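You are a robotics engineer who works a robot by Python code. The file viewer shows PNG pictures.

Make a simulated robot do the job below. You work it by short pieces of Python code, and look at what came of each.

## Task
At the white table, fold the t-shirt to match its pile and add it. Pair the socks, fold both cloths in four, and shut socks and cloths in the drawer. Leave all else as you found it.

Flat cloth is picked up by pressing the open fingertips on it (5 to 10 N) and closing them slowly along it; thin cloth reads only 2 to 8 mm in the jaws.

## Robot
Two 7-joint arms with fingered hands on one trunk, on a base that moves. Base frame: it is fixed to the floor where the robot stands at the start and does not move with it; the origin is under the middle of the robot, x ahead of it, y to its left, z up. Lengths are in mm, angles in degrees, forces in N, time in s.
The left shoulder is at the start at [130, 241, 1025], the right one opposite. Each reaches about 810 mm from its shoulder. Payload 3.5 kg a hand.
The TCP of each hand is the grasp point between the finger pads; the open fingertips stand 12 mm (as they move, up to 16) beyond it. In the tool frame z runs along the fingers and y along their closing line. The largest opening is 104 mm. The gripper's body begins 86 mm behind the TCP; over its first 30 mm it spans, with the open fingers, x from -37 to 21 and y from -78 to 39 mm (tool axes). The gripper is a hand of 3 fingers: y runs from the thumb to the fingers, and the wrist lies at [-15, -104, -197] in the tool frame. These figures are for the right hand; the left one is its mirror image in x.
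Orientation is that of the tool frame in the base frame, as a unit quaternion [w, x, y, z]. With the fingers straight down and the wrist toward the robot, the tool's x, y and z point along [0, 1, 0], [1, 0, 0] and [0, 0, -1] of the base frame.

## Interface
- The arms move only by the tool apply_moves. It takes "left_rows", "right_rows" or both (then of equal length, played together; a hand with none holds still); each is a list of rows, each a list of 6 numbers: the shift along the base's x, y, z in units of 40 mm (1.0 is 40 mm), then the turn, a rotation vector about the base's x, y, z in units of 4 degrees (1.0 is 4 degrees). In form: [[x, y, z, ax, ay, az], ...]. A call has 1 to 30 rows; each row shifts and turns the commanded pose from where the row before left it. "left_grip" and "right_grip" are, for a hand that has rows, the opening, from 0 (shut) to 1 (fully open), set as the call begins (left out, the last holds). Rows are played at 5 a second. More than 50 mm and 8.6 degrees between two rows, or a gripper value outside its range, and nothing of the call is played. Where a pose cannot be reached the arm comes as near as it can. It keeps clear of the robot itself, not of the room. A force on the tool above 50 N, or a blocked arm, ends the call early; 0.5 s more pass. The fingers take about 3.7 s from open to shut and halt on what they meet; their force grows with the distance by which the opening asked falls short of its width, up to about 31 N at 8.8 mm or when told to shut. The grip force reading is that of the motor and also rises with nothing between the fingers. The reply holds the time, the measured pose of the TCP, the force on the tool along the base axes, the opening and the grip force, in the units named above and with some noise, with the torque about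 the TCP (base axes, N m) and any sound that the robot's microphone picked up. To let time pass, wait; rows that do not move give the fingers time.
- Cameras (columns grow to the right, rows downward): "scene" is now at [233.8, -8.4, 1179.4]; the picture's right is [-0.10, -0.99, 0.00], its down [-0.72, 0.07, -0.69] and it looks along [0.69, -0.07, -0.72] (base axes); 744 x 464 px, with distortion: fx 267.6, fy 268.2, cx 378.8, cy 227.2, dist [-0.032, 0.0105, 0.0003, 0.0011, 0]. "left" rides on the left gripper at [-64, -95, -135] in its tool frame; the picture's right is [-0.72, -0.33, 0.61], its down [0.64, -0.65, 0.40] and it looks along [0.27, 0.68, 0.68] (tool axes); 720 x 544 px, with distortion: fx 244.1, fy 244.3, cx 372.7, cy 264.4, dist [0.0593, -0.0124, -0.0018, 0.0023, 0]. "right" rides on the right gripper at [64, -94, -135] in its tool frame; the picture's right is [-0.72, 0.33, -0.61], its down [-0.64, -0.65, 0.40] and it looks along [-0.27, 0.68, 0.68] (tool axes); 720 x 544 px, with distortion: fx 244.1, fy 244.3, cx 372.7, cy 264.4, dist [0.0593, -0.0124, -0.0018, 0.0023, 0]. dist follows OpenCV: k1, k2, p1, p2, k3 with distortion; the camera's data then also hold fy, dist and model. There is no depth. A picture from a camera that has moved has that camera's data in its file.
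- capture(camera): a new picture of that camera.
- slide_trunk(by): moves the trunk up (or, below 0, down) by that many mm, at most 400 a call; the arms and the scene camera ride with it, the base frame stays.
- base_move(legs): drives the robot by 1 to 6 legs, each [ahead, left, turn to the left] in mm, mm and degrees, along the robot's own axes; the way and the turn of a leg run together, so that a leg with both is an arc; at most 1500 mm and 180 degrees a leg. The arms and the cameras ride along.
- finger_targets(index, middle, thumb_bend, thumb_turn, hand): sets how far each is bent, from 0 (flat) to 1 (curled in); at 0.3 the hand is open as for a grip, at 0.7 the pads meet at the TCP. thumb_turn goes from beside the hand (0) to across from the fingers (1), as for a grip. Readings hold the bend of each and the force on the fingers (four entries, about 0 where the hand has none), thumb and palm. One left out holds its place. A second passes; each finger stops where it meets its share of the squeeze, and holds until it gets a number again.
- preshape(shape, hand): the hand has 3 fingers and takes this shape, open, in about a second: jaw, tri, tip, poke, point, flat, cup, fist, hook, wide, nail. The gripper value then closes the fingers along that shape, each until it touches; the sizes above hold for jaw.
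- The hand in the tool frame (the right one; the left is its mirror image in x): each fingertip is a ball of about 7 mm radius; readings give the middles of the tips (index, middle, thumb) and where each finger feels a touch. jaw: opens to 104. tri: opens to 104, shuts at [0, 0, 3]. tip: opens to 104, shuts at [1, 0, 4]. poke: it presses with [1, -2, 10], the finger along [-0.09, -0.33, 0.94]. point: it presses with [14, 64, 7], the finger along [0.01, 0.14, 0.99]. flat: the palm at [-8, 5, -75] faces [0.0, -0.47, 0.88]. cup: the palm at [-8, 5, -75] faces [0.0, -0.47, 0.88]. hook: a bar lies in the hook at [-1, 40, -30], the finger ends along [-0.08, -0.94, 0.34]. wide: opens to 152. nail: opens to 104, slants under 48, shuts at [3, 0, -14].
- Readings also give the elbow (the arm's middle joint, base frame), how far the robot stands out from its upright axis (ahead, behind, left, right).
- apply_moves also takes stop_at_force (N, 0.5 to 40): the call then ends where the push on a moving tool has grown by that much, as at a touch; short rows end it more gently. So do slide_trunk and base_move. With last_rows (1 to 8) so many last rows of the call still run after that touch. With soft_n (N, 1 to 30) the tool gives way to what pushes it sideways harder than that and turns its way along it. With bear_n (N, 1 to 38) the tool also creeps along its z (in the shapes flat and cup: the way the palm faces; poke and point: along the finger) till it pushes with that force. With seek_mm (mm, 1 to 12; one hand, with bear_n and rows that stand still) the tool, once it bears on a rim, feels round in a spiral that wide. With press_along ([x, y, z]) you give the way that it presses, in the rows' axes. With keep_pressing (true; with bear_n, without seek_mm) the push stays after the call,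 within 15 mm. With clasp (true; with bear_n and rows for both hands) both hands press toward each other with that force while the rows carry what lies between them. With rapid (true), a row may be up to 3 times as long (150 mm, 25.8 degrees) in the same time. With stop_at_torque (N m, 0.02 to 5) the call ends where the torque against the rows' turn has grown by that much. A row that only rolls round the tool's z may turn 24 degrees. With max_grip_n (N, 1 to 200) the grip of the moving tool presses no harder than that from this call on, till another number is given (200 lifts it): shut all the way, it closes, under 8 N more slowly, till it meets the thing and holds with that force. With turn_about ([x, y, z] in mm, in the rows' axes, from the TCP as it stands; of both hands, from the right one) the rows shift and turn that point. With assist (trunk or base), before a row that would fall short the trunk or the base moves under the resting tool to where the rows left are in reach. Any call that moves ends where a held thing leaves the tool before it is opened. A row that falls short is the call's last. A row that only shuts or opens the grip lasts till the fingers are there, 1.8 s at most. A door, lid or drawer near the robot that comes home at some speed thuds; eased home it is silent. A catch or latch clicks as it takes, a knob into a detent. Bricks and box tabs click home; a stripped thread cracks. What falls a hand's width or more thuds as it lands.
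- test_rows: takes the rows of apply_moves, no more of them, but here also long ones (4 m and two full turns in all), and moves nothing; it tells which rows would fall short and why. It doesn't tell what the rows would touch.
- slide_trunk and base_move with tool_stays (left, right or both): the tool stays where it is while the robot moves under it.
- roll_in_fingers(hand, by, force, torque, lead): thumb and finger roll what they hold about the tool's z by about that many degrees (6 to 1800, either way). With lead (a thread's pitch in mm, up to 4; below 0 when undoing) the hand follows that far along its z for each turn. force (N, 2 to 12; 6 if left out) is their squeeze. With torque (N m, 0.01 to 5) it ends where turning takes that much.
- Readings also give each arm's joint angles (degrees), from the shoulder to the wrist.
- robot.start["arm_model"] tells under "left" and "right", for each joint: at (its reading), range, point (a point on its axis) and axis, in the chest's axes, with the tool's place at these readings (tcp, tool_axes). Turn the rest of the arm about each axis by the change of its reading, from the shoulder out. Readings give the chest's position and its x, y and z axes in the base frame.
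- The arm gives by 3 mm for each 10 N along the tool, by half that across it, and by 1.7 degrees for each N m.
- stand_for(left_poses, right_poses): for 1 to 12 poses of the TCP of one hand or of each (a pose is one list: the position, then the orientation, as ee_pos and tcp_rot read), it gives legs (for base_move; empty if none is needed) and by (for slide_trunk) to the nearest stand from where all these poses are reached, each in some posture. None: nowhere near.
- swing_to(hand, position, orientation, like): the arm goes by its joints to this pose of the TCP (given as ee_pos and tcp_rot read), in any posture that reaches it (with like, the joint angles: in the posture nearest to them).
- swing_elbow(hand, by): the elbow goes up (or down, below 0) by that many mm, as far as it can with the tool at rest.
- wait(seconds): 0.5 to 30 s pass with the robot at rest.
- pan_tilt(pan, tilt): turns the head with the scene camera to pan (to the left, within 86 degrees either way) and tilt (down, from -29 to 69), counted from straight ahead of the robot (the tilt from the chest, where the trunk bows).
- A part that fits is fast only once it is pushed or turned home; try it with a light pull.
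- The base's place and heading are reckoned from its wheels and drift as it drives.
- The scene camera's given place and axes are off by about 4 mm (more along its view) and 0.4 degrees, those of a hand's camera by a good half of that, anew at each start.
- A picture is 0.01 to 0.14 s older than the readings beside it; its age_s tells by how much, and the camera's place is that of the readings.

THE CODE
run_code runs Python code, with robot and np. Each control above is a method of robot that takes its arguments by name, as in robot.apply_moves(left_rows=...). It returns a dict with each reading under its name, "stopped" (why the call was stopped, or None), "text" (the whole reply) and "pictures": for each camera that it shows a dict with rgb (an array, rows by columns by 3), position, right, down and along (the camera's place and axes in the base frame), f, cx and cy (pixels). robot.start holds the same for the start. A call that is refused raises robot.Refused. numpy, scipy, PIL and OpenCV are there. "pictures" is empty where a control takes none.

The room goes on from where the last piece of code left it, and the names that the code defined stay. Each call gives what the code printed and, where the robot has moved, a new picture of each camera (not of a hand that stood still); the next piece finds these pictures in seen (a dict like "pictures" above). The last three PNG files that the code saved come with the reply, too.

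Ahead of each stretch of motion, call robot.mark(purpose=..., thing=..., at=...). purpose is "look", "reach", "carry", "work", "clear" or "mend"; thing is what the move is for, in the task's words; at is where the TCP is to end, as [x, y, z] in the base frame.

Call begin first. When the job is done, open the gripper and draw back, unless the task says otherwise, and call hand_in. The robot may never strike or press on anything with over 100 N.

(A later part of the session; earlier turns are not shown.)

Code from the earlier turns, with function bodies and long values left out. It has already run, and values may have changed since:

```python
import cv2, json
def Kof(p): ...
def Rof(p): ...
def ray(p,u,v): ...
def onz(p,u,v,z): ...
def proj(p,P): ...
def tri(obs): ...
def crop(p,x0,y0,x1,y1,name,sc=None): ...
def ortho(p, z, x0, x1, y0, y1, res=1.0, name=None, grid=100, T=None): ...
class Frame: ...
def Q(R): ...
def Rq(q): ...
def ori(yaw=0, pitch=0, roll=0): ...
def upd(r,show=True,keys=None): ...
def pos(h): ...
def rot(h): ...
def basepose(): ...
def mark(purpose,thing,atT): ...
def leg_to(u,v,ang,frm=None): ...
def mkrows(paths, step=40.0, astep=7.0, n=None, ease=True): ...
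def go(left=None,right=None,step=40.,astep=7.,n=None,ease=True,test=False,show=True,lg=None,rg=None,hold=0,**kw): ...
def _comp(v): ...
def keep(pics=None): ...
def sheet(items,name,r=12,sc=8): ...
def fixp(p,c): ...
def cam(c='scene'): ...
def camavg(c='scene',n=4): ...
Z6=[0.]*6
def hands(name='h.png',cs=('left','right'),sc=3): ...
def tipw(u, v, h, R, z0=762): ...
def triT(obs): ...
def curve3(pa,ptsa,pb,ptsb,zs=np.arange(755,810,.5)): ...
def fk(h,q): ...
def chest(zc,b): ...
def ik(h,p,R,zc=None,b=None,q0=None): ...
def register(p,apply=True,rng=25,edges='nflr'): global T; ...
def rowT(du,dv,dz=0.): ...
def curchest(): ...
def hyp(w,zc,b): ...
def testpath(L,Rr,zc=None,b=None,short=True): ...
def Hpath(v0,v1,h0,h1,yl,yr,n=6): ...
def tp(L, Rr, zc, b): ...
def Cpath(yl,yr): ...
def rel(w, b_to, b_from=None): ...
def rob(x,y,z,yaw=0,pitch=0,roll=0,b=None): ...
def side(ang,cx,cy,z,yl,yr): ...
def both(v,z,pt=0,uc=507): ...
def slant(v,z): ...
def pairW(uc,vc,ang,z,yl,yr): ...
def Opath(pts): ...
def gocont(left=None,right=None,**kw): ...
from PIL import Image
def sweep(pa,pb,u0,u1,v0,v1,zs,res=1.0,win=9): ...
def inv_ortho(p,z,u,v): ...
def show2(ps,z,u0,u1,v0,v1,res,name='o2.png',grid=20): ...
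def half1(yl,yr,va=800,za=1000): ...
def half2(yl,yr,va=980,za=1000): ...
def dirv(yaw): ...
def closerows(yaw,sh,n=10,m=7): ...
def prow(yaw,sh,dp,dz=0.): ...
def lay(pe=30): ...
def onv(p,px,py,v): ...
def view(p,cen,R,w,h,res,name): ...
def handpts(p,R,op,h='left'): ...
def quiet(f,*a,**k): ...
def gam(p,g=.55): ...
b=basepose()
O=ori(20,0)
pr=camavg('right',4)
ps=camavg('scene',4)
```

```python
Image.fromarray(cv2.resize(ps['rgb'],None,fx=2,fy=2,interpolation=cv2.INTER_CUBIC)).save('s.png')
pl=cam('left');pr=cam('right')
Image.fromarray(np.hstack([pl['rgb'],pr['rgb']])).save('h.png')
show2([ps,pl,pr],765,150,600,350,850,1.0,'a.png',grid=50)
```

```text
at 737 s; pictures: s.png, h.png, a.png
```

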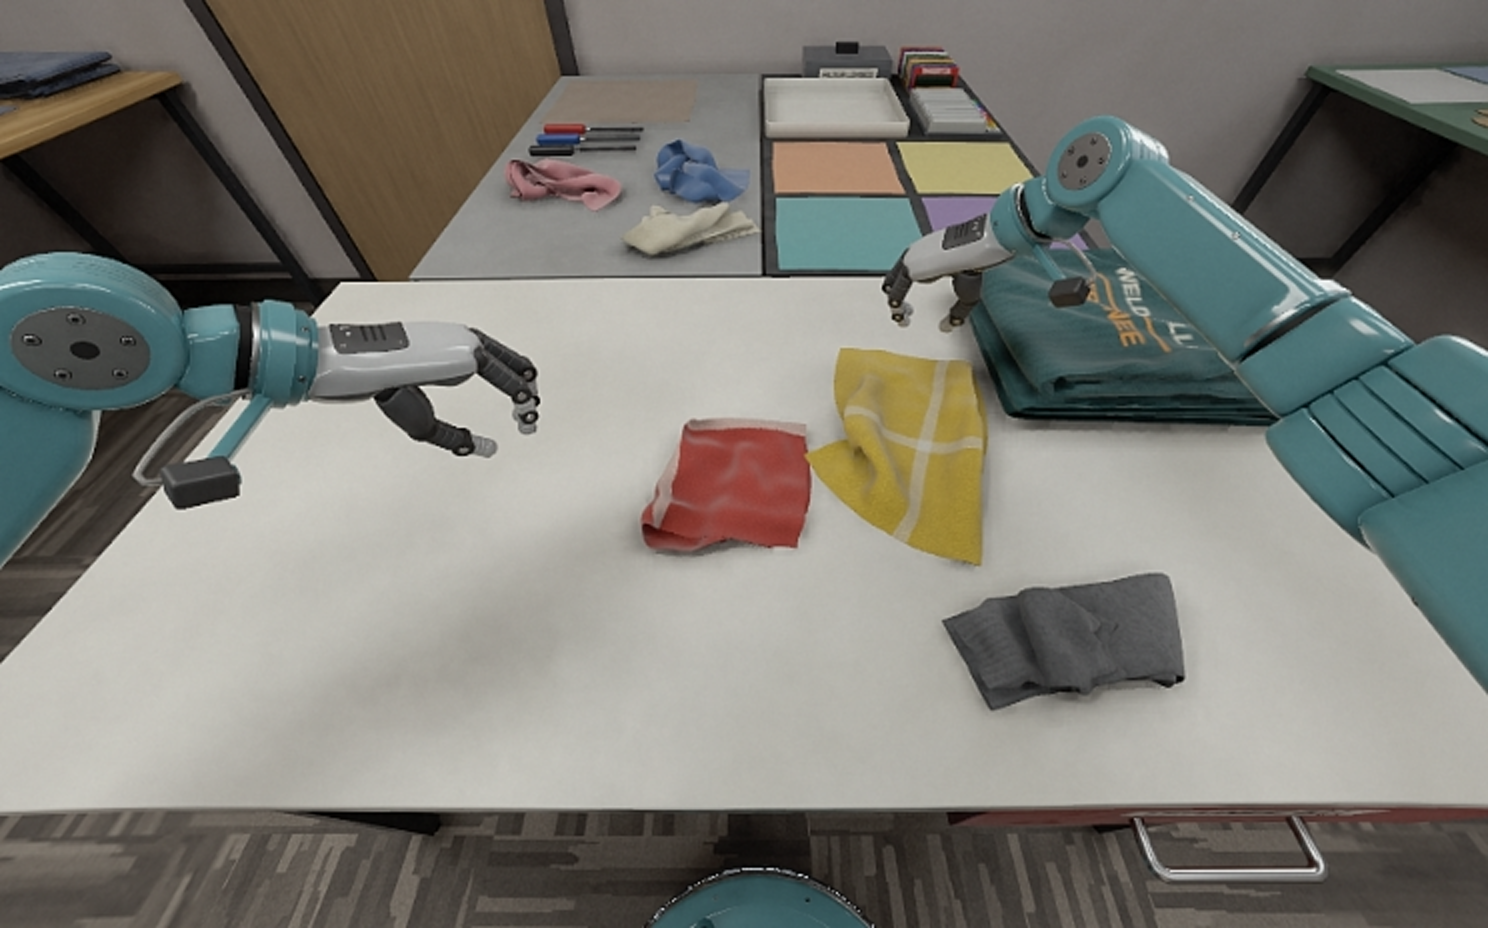

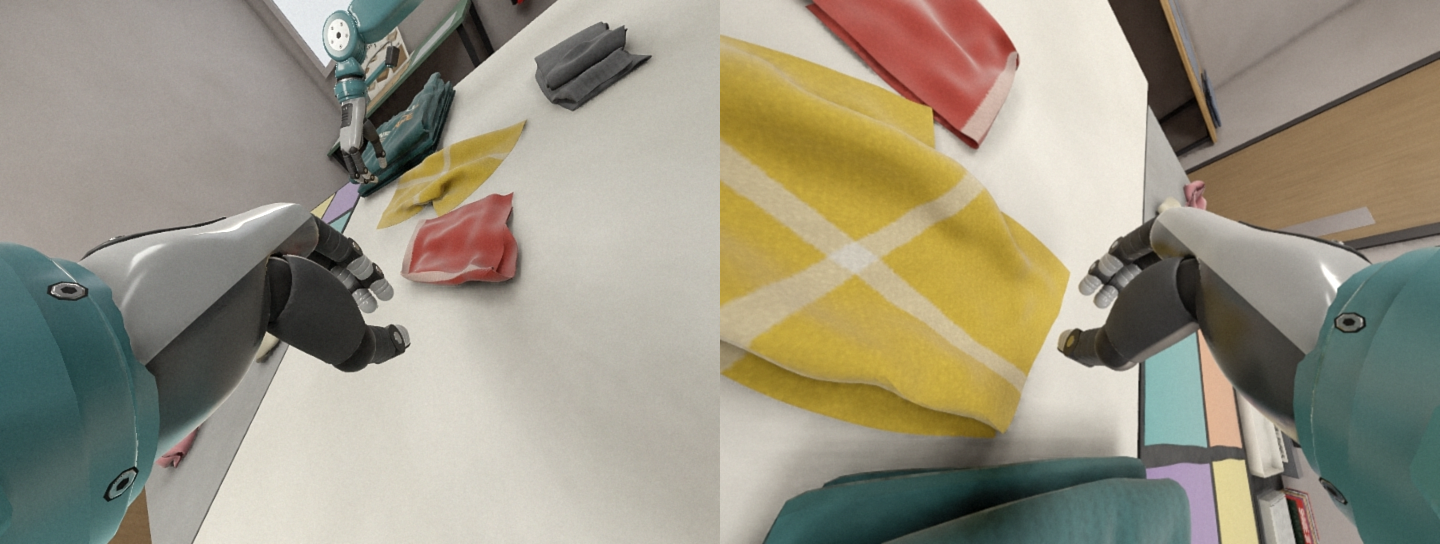

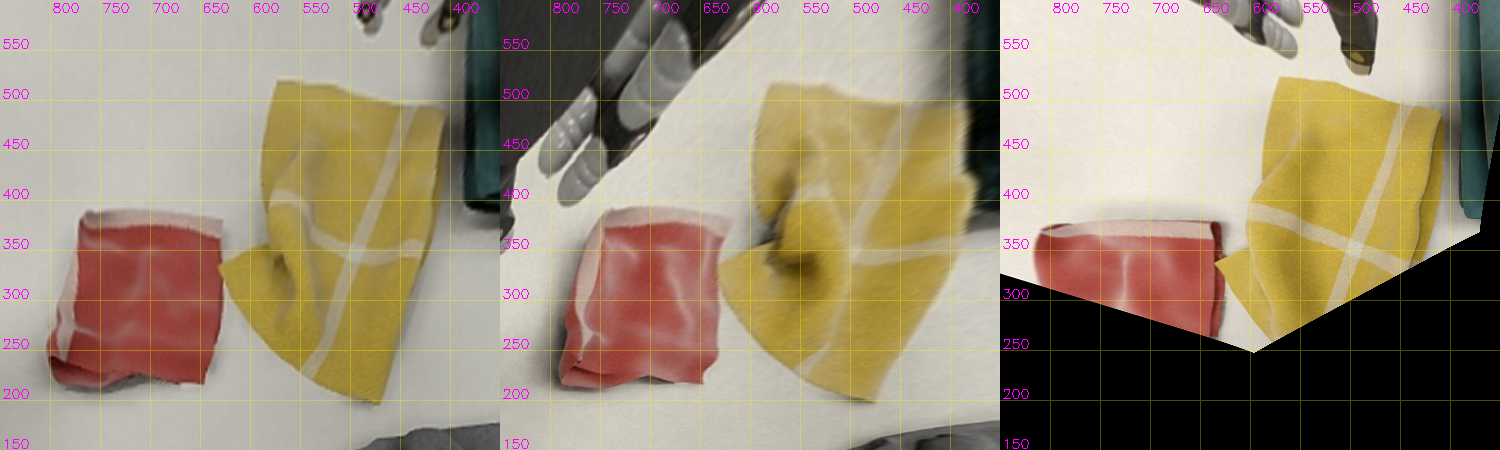

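```python
for bv in (686,620,560):
  for yl in (25,15,5):
    print(bv,'L',yl,tp([((312,598,850),ori(yl)),((312,598,772),ori(yl))],[],1085,[-250,bv,0]))
  for yr,pr_,rr in ((78,0,0),(78,0,-10),(78,0,-20),(65,0,0)):
    print(bv,'R',yr,pr_,rr,tp([],[((501,547,850),ori(yr,pr_,rr)),((501,547,772),ori(yr,pr_,rr))],1085,[-250,bv,0]))
```

```text
686 L 25 []
686 L 15 []
686 L 5 []
686 R 78 0 0 [('right', 'row 2, 3 ', 'the arm is stretched', '45.0')]
686 R 78 0 -10 [('right', 'row 2, 3 ', 'the arm is stretched', '17.0')]
686 R 78 0 -20 []
686 R 65 0 0 [('right', 'row 2, 3 ', 'the arm is stretched', '27.0')]
620 L 25 []
620 L 15 []
620 L 5 []
620 R 78 0 0 [('right', 'row 2, 3 ', 'the arm is stretched', '49.0')]
620 R 78 0 -10 [('right', 'row 2, 3 ', 'the arm is stretched', '21.0')]
620 R 78 0 -20 []
620 R 65 0 0 [('right', 'row 2, 3 ', 'the arm is stretched', '31.0')]
560 L 25 []
560 L 15 []
560 L 5 []
560 R 78 0 0 [('right', 'row 2, 3 ', 'the arm is stretched', '60.0')]
560 R 78 0 -10 [('right', 'row 2, 3 ', 'the arm is stretched', '31.0')]
560 R 78 0 -20 [('right', 'row 3 ', 'the arm is stretched', '68.0')]
560 R 65 0 0 [('right', 'row 2, 3 ', 'the arm is stretched', '41.0')]
at 737 s; pictures: scene
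```

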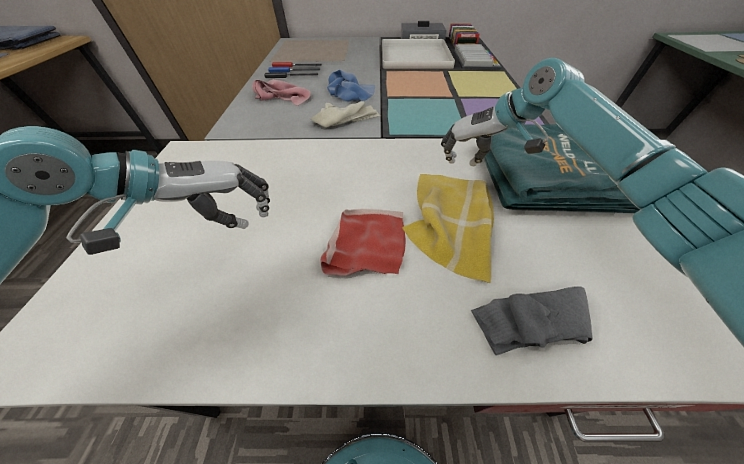

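```python
for yr,pr_,rr in ((78,0,0),(78,0,-6),(78,0,-12),(65,0,0),(65,0,-6),(55,0,0),(50,0,0)):
    print(yr,pr_,rr,end=' ')
    t=go(right=[((501,547,800),ori(yr,pr_,rr)),((501,547,770),ori(yr,pr_,rr))],test=True)
t=go(left=[((300,720,880),ori(-10,5)),((312,598,830),ori(25)),((312,598,772),ori(25))],test=True)
```

```text
78 0 0 TEST 4 right hand would fall short: row 2, 3, 4 (row 2: the arm is stretched; short by 29.0 mm and 6.0 degrees; the last pose is in reach with the trunk moved by -150.0 mm; with assist the robot looks for a place from which the rows are in reach)
right fingertips at the last pose, as now bent (base frame): [[945.0, 198.0, 766.0], [961.0, 199.0, 766.0], [955.0, 153.0, 767.0]]
78 0 -6 TEST 4 right hand would fall short: row 2, 3, 4 (row 2: the arm is stretched; short by 24.0 mm and 3.0 degrees; the last pose is in reach with the trunk moved by -100.0 mm; with assist the robot looks for a place from which the rows are in reach)
right fingertips at the last pose, as now bent (base frame): [[945.0, 198.0, 765.0], [962.0, 199.0, 767.0], [955.0, 153.0, 767.0]]
78 0 -12 TEST 4 right hand would fall short: row 2, 3, 4 (row 2: the arm is stretched; short by 12.0 mm and 1.0 degrees; the last pose is in reach with the trunk moved by -150.0 mm; with assist the robot looks for a place from which the rows are in reach)
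right fingertips at the last pose, as now bent (base frame): [[945.0, 198.0, 765.0], [962.0, 199.0, 768.0], [955.0, 153.0, 767.0]]
65 0 0 TEST 4 right hand would fall short: row 2, 3, 4 (row 2: the arm is stretched; short by 22.0 mm and 4.0 degrees; the last pose is in reach with the trunk moved by -100.0 mm; with assist the robot looks for a place from which the rows are in reach)
right fingertips at the last pose, as now bent (base frame): [[949.0, 199.0, 766.0], [966.0, 197.0, 766.0], [949.0, 153.0, 767.0]]
65 0 -6 TEST 4 right hand would fall short: row 2, 3, 4 (row 2: the arm is stretched; short by 10.0 mm and 1.0 degrees; the last pose is in reach with the trunk moved by -150.0 mm; with assist the robot looks for a place from which the rows are in reach)
right fingertips at the last pose, as now bent (base frame): [[950.0, 199.0, 765.0], [967.0, 197.0, 767.0], [950.0, 153.0, 767.0]]
55 0 0 TEST 5 right hand would fall short: row 3, 4, 5 (row 3: the arm is stretched; short by 20.0 mm and 5.0 degrees; the last pose is in reach with the trunk moved by -150.0 mm; with assist the robot looks for a place from which the rows are in reach)
right fingertips at the last pose, as now bent (base frame): [[953.0, 199.0, 766.0], [970.0, 194.0, 766.0], [945.0, 154.0, 767.0]]
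50 0 0 TEST 6 right hand would fall short: row 4, 5, 6 (row 4: the arm is stretched; short by 17.0 mm and 5.0 degrees; the last pose is in reach with the trunk moved by -150.0 mm; with assist the robot looks for a place from which the rows are in reach)
right fingertips at the last pose, as now bent (base frame): [[956.0, 199.0, 766.0], [971.0, 193.0, 766.0], [943.0, 154.0, 767.0]]
TEST 16 every row is in reach
left fingertips at the last pose, as now bent (base frame): [[774.0, 175.0, 768.0], [763.0, 188.0, 769.0], [743.0, 155.0, 769.0]]
at 737 s; pictures: scene
```

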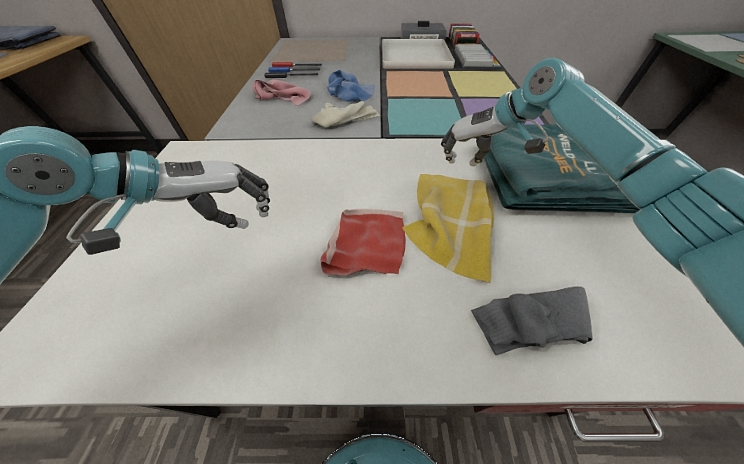

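```python
RQ=ori(70,2,-16)
t=go(right=[((498,548,810),RQ),((498,548,768),RQ)],test=True)
if 'every row is in reach' in t['text']:
    mark('reach','yellow cloth',(312,598,815))
    go(left=[((300,720,885),ori(-10,5)),((310,610,845),ori(22)),((312,598,815),ori(25))],right=[((485,520,835),RQ),((498,548,805),RQ)],lg=0.3,rg=0.3)
    hands()
    pl=cam('left');pr=cam('right')
    show2([pl,pr],766,230,560,480,700,0.5,'a.png',grid=20)
```

```text
TEST 4 every row is in reach
right fingertips at the last pose, as now bent (base frame): [[946.0, 199.0, 763.0], [962.0, 198.0, 768.0], [949.0, 153.0, 764.0]]
Traceback (most recent call last):
  File "code231", line 5, in <module>
    go(left=[((300,720,885),ori(-10,5)),((310,610,845),ori(22)),((312,598,815),ori(25))],right=[((485,520,835),RQ),((498,548,805),RQ)],lg=0.3,rg=0.3)
    ~~^^^^^^^^^^^^^^^^^^^^^^^^^^^^^^^^^^^^^^^^^^^^^^^^^^^^^^^^^^^^^^^^^^^^^^^^^^^^^^^^^^^^^^^^^^^^^^^^^^^^^^^^^^^^^^^^^^^^^^^^^^^^^^^^^^^^^^^^^^^^^^^
  File "code9", line 35, in go
    rows=mkrows(paths,step,astep,n,ease)
  File "code9", line 17, in mkrows
    seg=np.maximum(seg,np.maximum(d,a))
ValueError: operands could not be broadcast together with shapes (3,) (2,)
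at 737 s; pictures: scene
```

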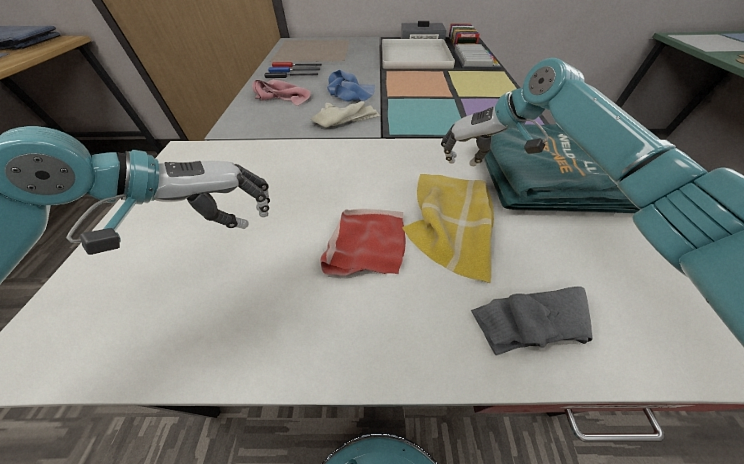

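```python
go(left=[((300,720,885),ori(-10,5)),((310,610,845),ori(22)),((312,598,815),ori(25))],right=[((484,520,838),RQ),((495,542,820),RQ),((498,548,805),RQ)],lg=0.3,rg=0.3)
hands()
pl=cam('left');pr=cam('right')
show2([pl,pr],766,230,560,480,700,0.5,'a.png',grid=20)
```

```text
t 740.4 stopped: None
  left T [311.7 598.5 815. ] F [-0.6, 1.3, 0.9] gap 33.1 gf 0.0 elb [128. 834. 983.] q [82.8, -12.6, -76.6, 69.6, 26.8, -105.0, 95.4]
  right T [498.4 548.2 804.1] F [1.7, -2.1, -0.8] gap 30.6 gf 0.1 elb [ 147.  411. 1010.] q [87.3, 11.0, -56.9, 31.1, 83.4, -57.5, -68.2]
  > left joints allow a turn about the tool's z of: [140.0, -20.0]
  > right joints allow a turn about the tool's z of: [50.0, 0.0]
at 740 s; pictures: scene, right, left, h.png, a.png
```

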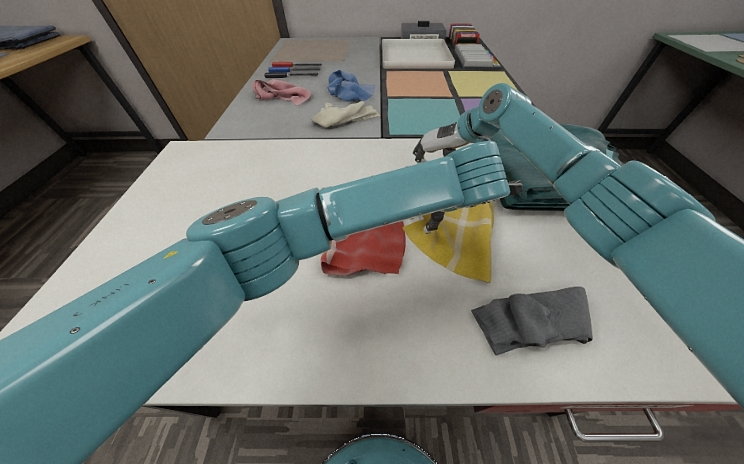

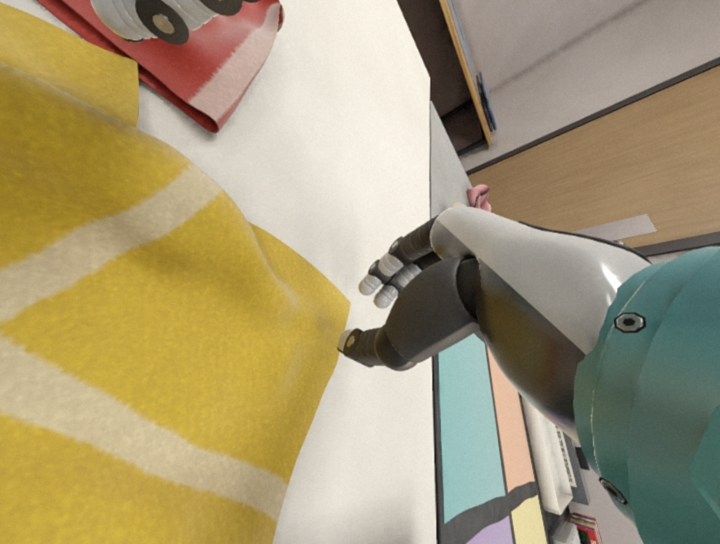

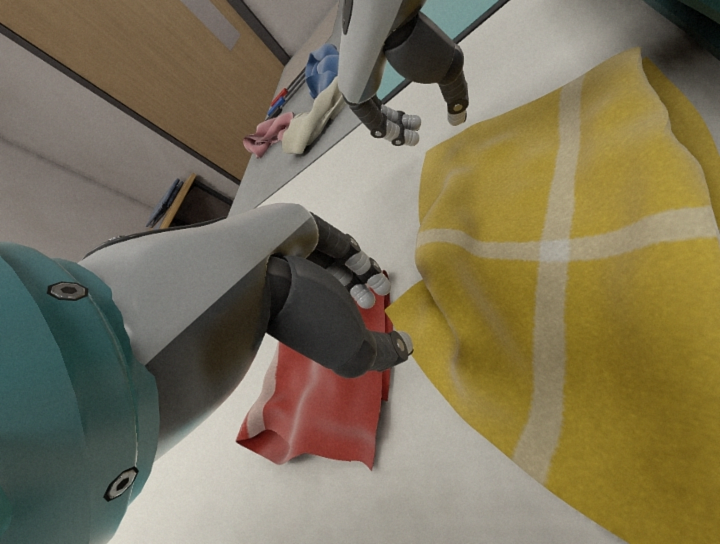

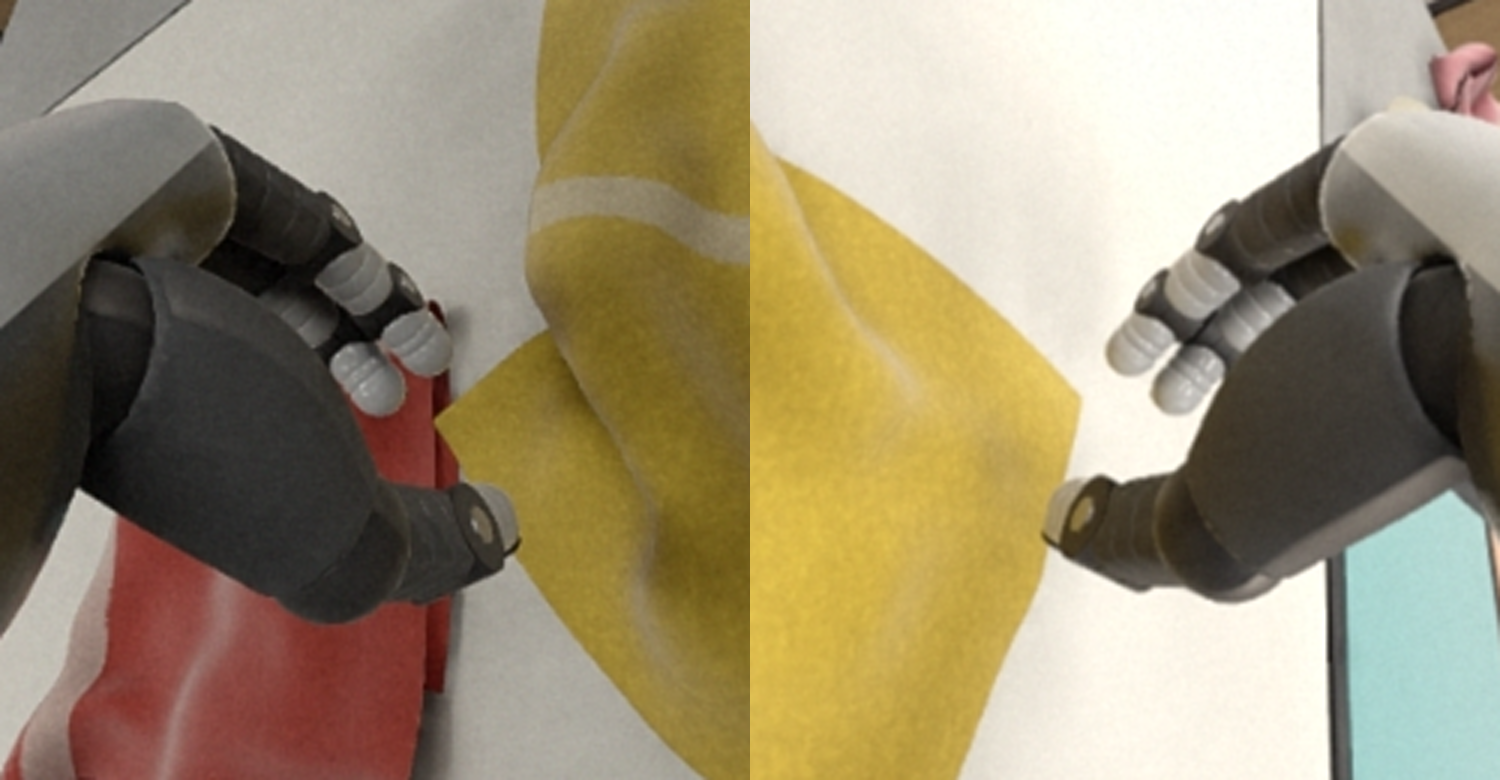

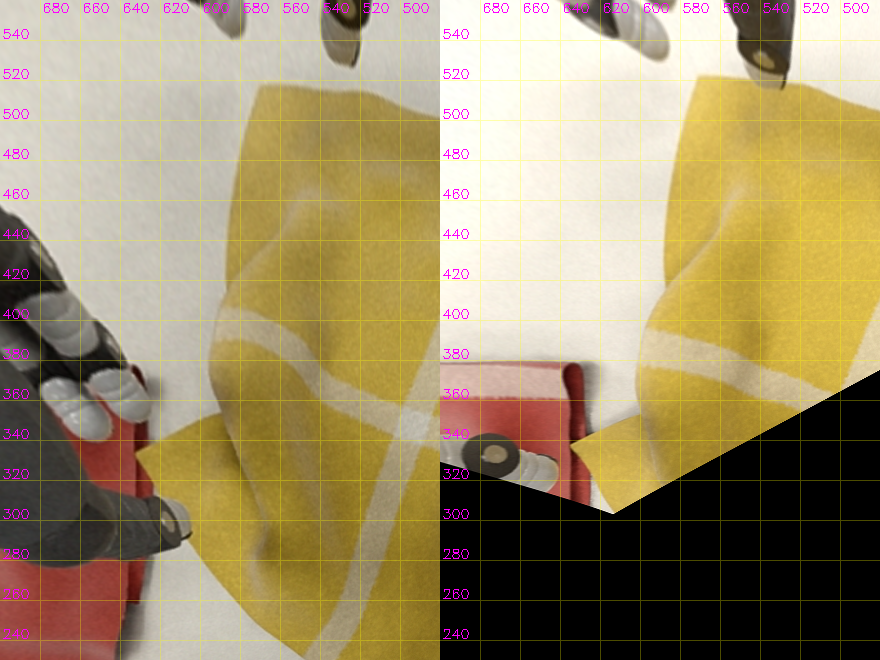

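```python
print(triT([(pl,385.0,310.3),(pr,138,62.5),(ps,403.3,227.3)]))
print('Q',triT([(pl,426,152),(pr,350,302.3)]))
crop(pl,340,250,480,420,'a.png');crop(pr,60,0,260,160,'b.png')
print(robot.start.keys() if hasattr(robot.start,'keys') else '')
```

```text
(array([334.9, 631.7, 765.8]), [2.0, 4.6, 3.4])
Q (array([530.5, 574.8, 756.7]), [1.1, 1.1])
dict_keys(['stopped', 'text', 'time', 'left_ee_pos', 'left_tcp_rot', 'left_force', 'left_torque', 'left_finger_gap', 'left_grasp_force', 'left_shape', 'left_bend', 'left_finger forces', 'left_fingertips', 'left_joint angles', 'left_elbow', 'right_ee_pos', 'right_tcp_rot', 'right_force', 'right_torque', 'right_finger_gap', 'right_grasp_force', 'right_shape', 'right_bend', 'right_finger forces', 'right_fingertips', 'right_joint angles', 'right_elbow', 'trunk travel left (down, up)', 'robot x, y, heading', 'stands out', 'chest position', 'chest axes', 'head pan, tilt', 'pictures', 'arm_model'])
at 740 s; pictures: a.png, b.png
```

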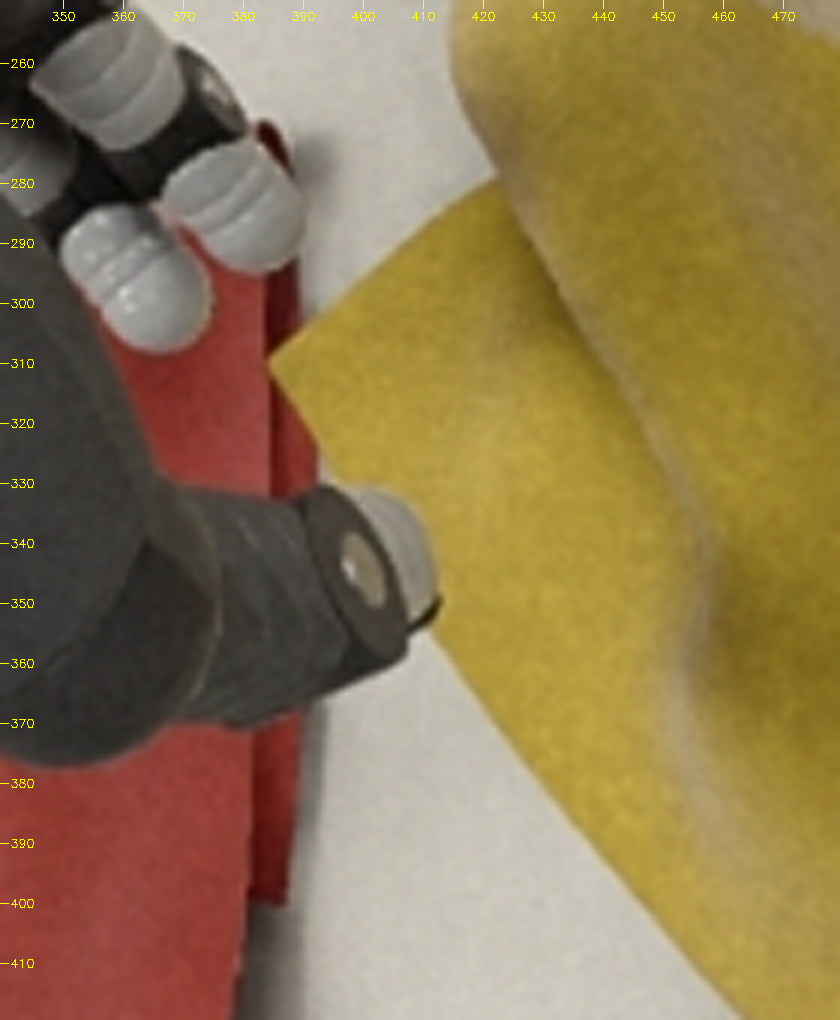

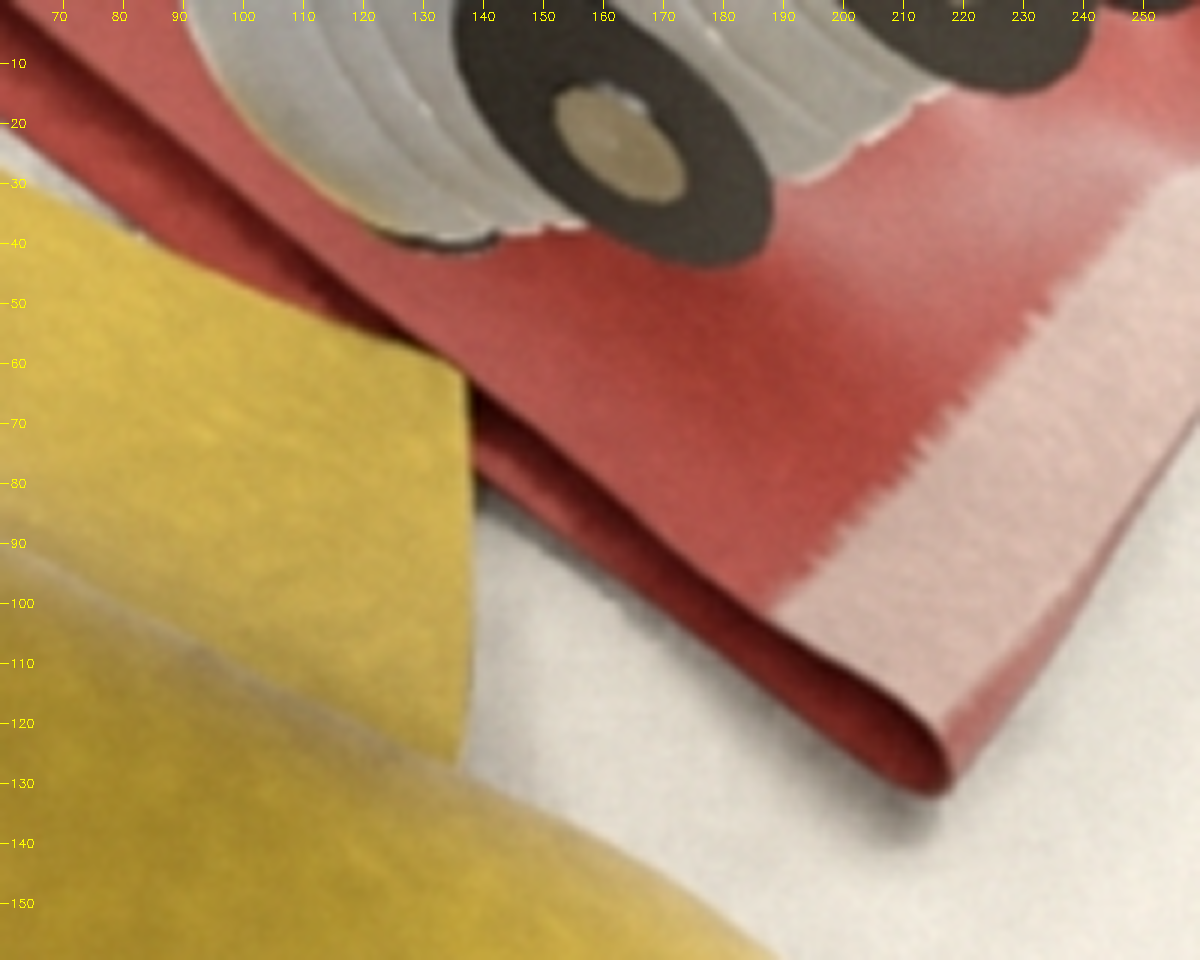

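```python
mark('reach','yellow cloth',(314,594,772))
go(left=[((314,594,779),ori(25))],right=[((497,547,779),RQ)],show=False)
r=robot.apply_moves(left_rows=[Z6]*3,right_rows=[Z6]*3,bear_n=6,press_along=[0,0,-1]);upd(r,True)
hands('h0.png')
mark('work','yellow cloth',(302,588,772))
r=robot.apply_moves(left_rows=closerows(25,-13,9,6),right_rows=closerows(70,-13,9,6),left_grip=0,right_grip=0,bear_n=6,max_grip_n=14,press_along=[0,0,-1]);upd(r,True)
print(r['left_fingertips'],r['right_fingertips'])
hands()
```

```text
t 742.4 stopped: None
  left T [313.8 593.5 772.3] F [0.0, 1.3, 1.7] gap 33.1 gf 0.1 elb [127. 830. 982.] q [83.6, -13.1, -85.4, 64.9, 31.7, -97.0, 100.1]
  right T [496.6 546.8 773.7] F [0.3, -2.7, 5.0] gap 31.0 gf 0.0 elb [ 146.  422. 1000.] q [85.5, 8.8, -55.5, 25.3, 84.9, -55.2, -74.5]
  > left_mean force: [-0.09, 1.14, 0.44]
  > right_mean force: [0.79, -2.36, 1.08]
  > right_touch: [[10.0, 22.9, 12.4], -, [4.4, -26.9, 11.1]]
  > left joints allow a turn about the tool's z of: [140.0, -20.0]
  > right joints allow a turn about the tool's z of: [50.0, 0.0]
t 744.8 stopped: None
  left T [302.4 586.9 772.9] F [-0.8, 0.9, 7.2] gap 0.0 gf 14.6 elb [125. 827. 979.] q [83.0, -13.7, -85.5, 66.5, 31.3, -98.6, 101.4]
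  right T [492.2 534.7 772.2] F [1.4, -1.2, 3.4] gap 0.0 gf 13.9 elb [141. 404. 991.] q [83.8, 12.3, -55.3, 30.8, 84.4, -55.7, -72.6]
  > left_mean force: [0.66, 1.78, 7.59]
  > left_touch: [-, -, [-2.9, -13.1, 12.7]]
  > right_mean force: [0.72, -1.02, 4.83]
  > left joints allow a turn about the tool's z of: [140.0, -20.0]
  > right joints allow a turn about the tool's z of: [50.0, 0.0]
[[-8.1, 4.0, 4.0], [10.2, 1.5, 4.4], [0.4, -8.7, 4.1]] [[8.8, -5.4, 0.5], [-12.0, -0.8, 3.2], [-2.2, -4.4, 3.3]]
at 745 s; pictures: scene, right, left, h0.png, h.png
```

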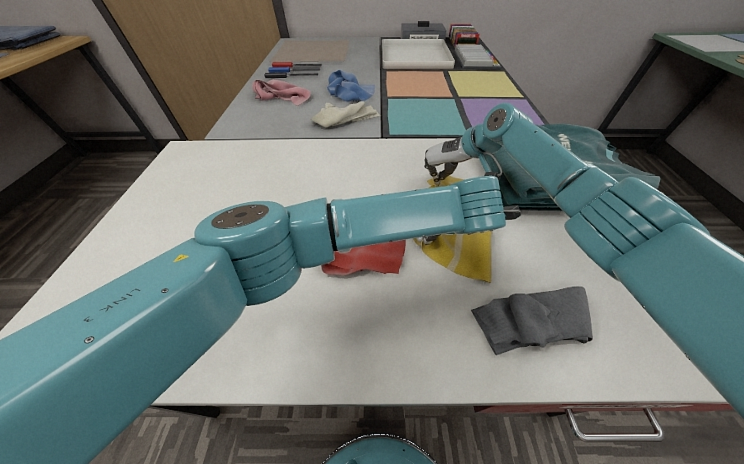

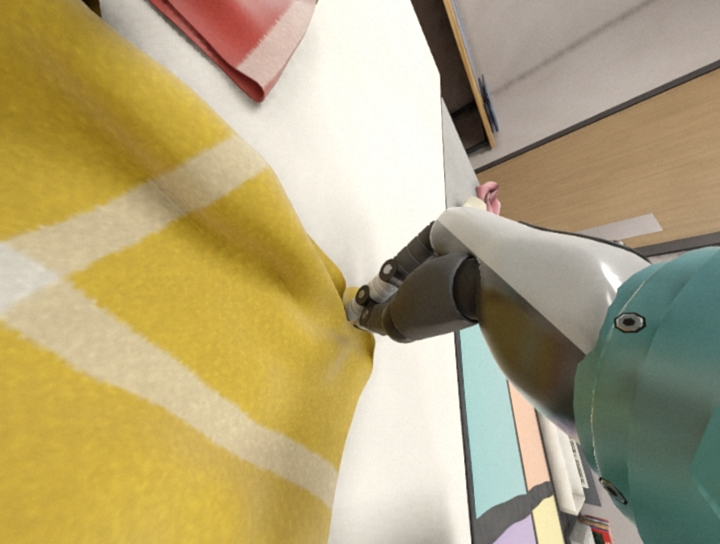

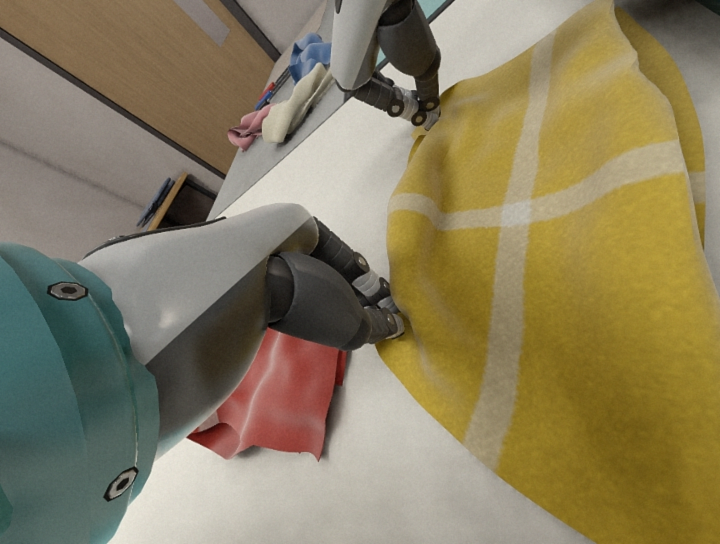

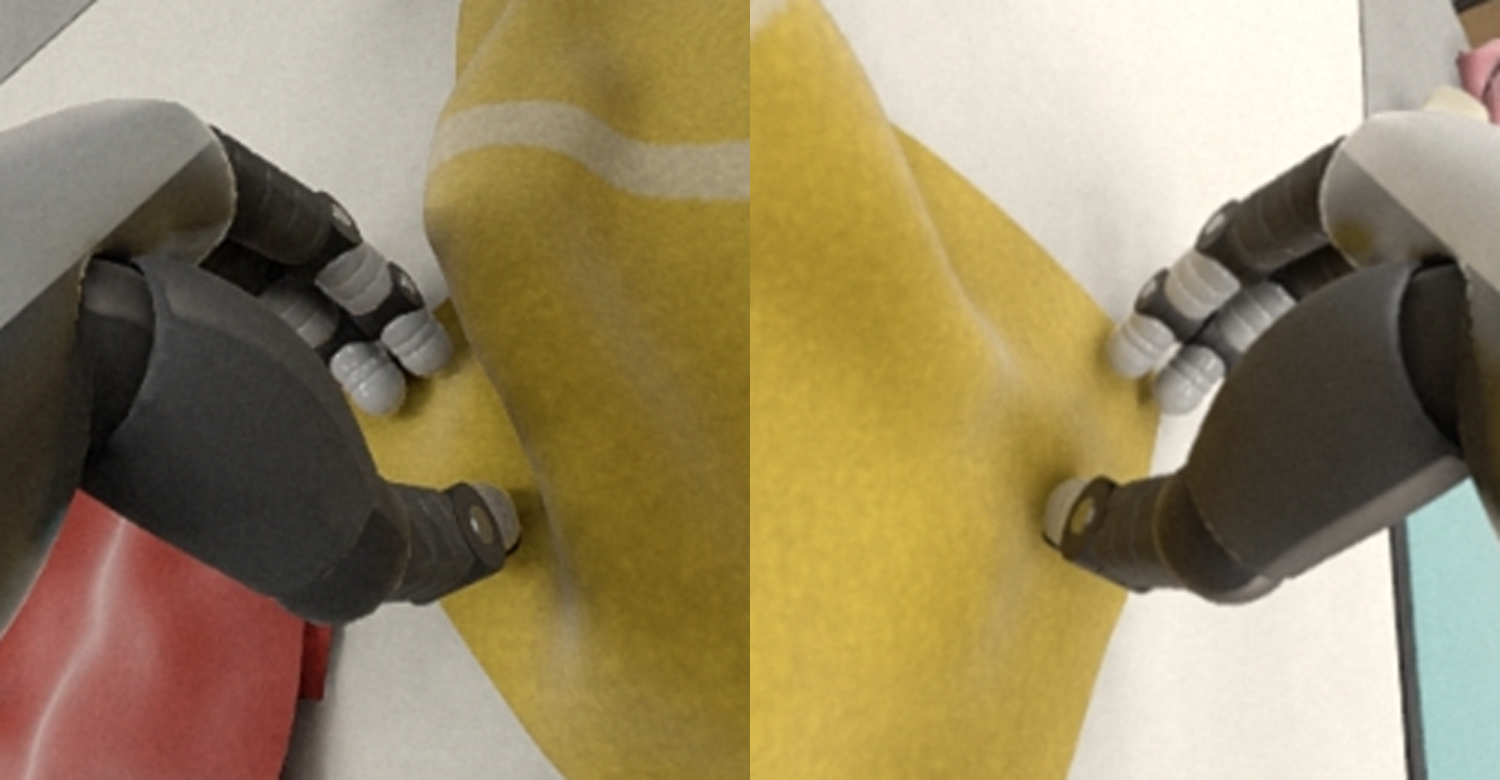

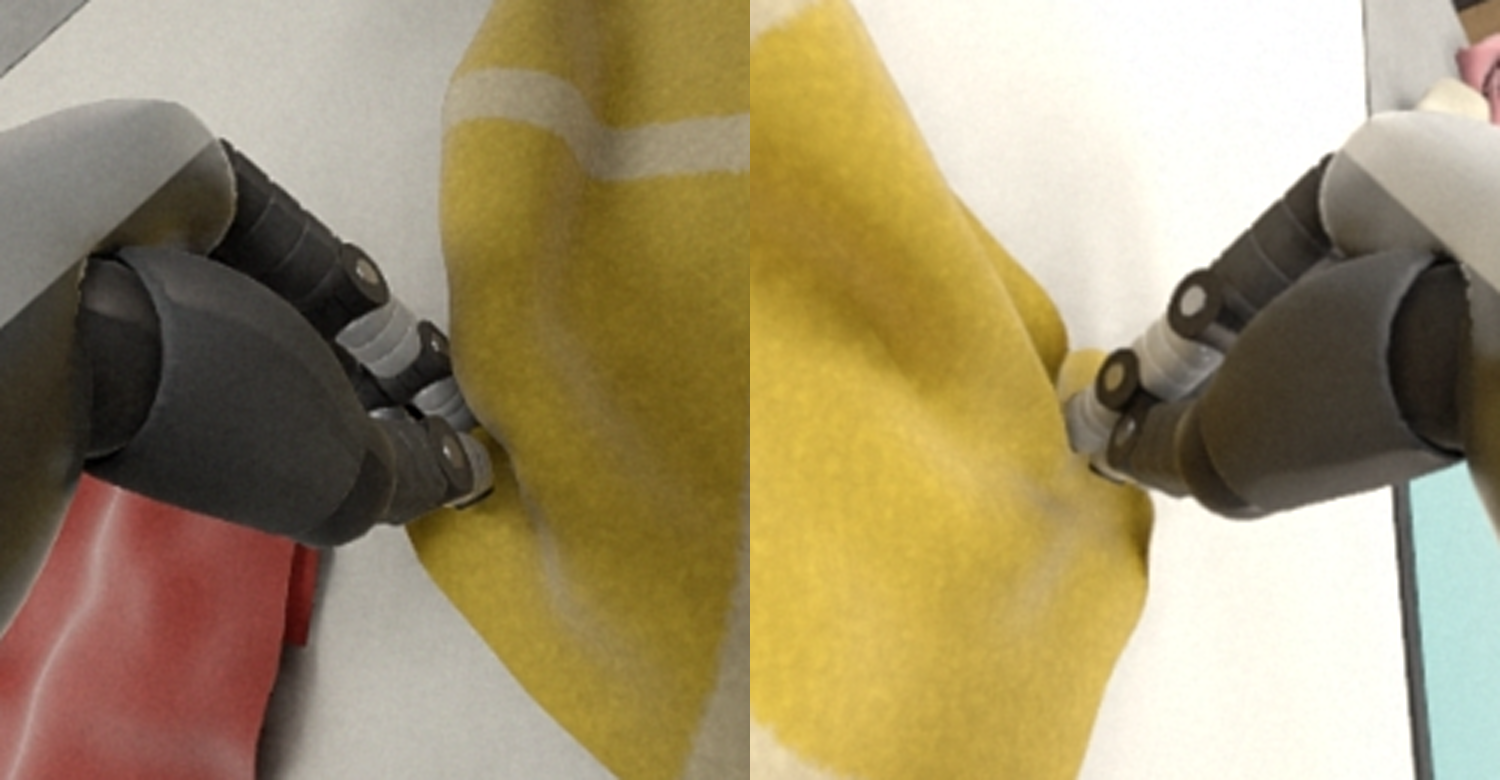

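```python
pL=pos('left');pR=pos('right')
mark('carry','yellow cloth',(pL[0],pL[1],805))
r=go(left=[((pL[0],pL[1],805),ori(25))],right=[((pR[0]-4,pR[1],805),RQ)],step=12)
print(r['left_fingertips'],r['right_fingertips'])
hands()
```

```text
t 746.3 stopped: None
  left T [302.7 587.9 801.6] F [-0.2, 1.4, -0.3] gap 0.0 gf 13.7 elb [ 135.  830. 1008.] q [88.9, -13.0, -88.0, 68.8, 38.4, -99.5, 103.7]
  right T [488.3 534.6 802.3] F [1.3, -1.3, -1.6] gap 0.0 gf 14.0 elb [140. 388. 999.] q [84.9, 15.4, -56.1, 38.2, 82.9, -58.7, -66.1]
  > left joints allow a turn about the tool's z of: [140.0, -20.0]
  > right joints allow a turn about the tool's z of: [50.0, 0.0]
[[-3.9, 3.7, 4.7], [10.2, 1.5, 4.4], [1.8, -8.3, 3.4]] [[5.8, 1.0, 2.7], [-10.7, 4.7, 4.9], [-2.3, -1.6, 2.2]]
at 746 s; pictures: scene, right, left, h.png
```

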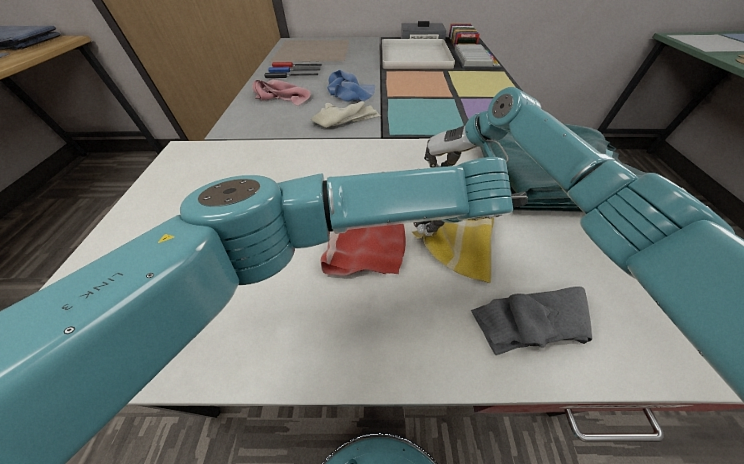

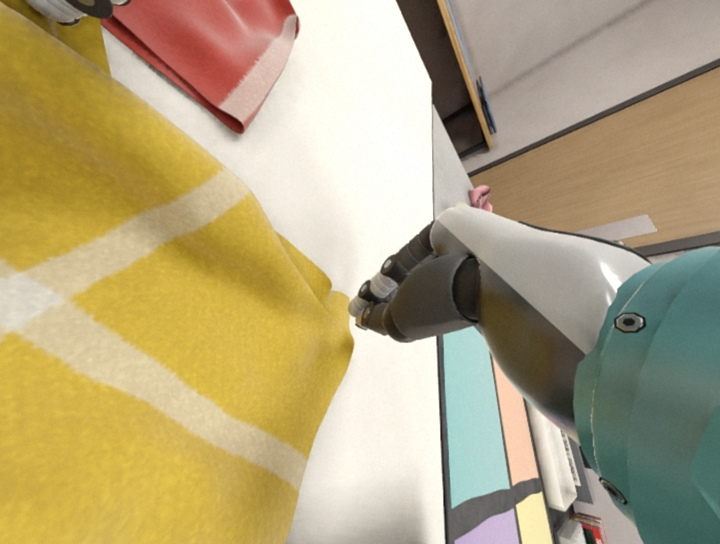

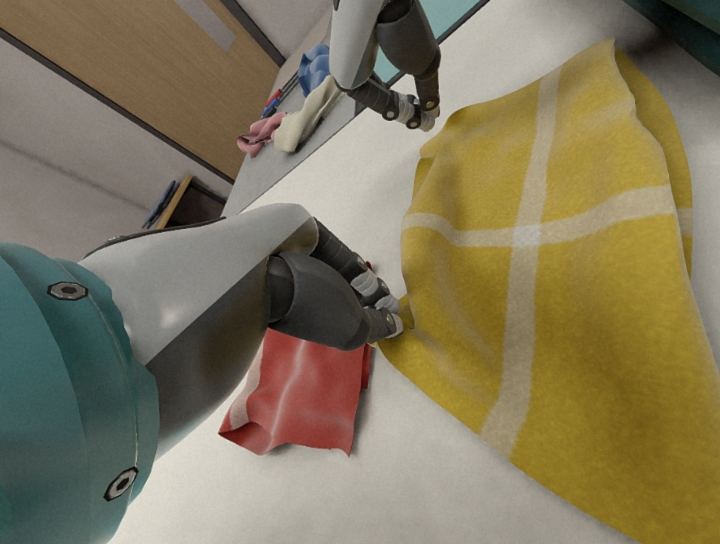

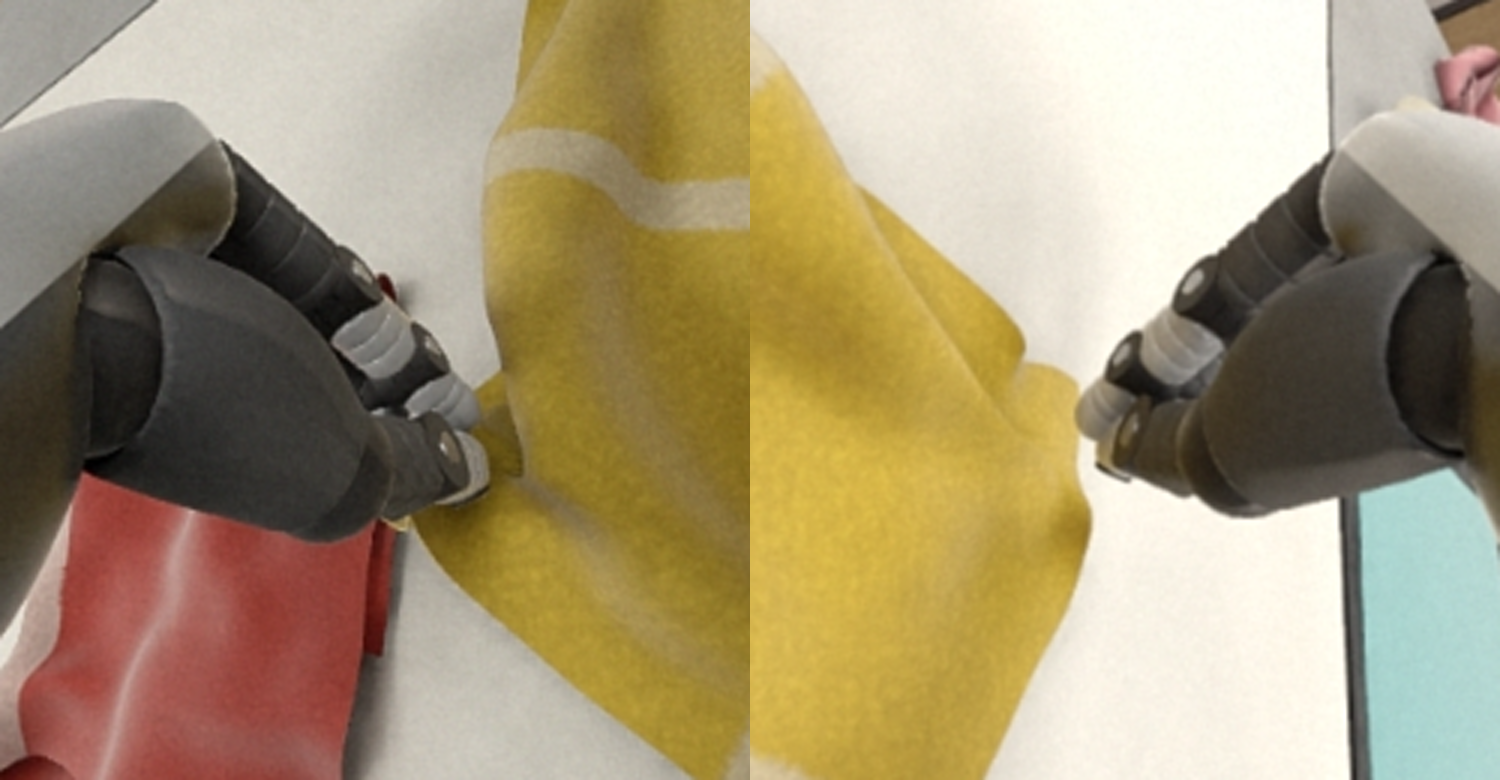

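```python
pl=cam('left');pr=cam('right')
show2([pl,pr],764,380,560,440,640,0.3,'a.png',grid=20)
crop(pl,380,70,520,230,'b.png')
print(r['stands out'],r['trunk travel left (down, up)'],r['chest position'])
for p_,yr,rr in (((480,535),65,0),((480,535),65,-5),((470,535),65,0),((460,535),65,0)):
    print(p_,yr,rr,end=' ')
    t=go(right=[((*p_,790),ori(yr,0,rr)),((*p_,768),ori(yr,0,rr))],test=True)
```

```text
[770.0, 240.0, 300.0, 370.0] [-180.0, 574.0] [276.3, 111.4, 1086.7]
(480, 535) 65 0 TEST 4 right hand would fall short: row 3, 4 (row 3: the arm is stretched; short by 7.0 mm and 6.0 degrees; the last pose is in reach with the trunk moved by -150.0 mm; with assist the robot looks for a place from which the rows are in reach)
right fingertips at the last pose, as now bent (base frame): [[930.0, 159.0, 765.0], [948.0, 162.0, 763.0], [939.0, 158.0, 766.0]]
(480, 535) 65 -5 TEST 3 right hand would fall short: row 3 (row 3: the arm is stretched; short by 22.0 mm and 1.0 degrees; the last pose is in reach with the trunk moved by -100.0 mm; with assist the robot looks for a place from which the rows are in reach)
right fingertips at the last pose, as now bent (base frame): [[930.0, 159.0, 764.0], [949.0, 162.0, 764.0], [940.0, 158.0, 767.0]]
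(470, 535) 65 0 TEST 4 right hand would fall short: row 3, 4 (row 3: the arm is stretched; short by 4.0 mm and 3.0 degrees; the last pose is in reach with the trunk moved by -100.0 mm; with assist the robot looks for a place from which the rows are in reach)
right fingertips at the last pose, as now bent (base frame): [[920.0, 156.0, 765.0], [939.0, 159.0, 763.0], [930.0, 155.0, 767.0]]
(460, 535) 65 0 TEST 4 right hand would fall short: row 4 (row 4: the arm is stretched; short by 10.0 mm and 0.0 degrees; the last pose is in reach with the trunk moved by -100.0 mm; with assist the robot looks for a place from which the rows are in reach)
right fingertips at the last pose, as now bent (base frame): [[911.0, 153.0, 765.0], [929.0, 156.0, 763.0], [921.0, 152.0, 767.0]]
at 750 s; pictures: scene, a.png, b.png
```

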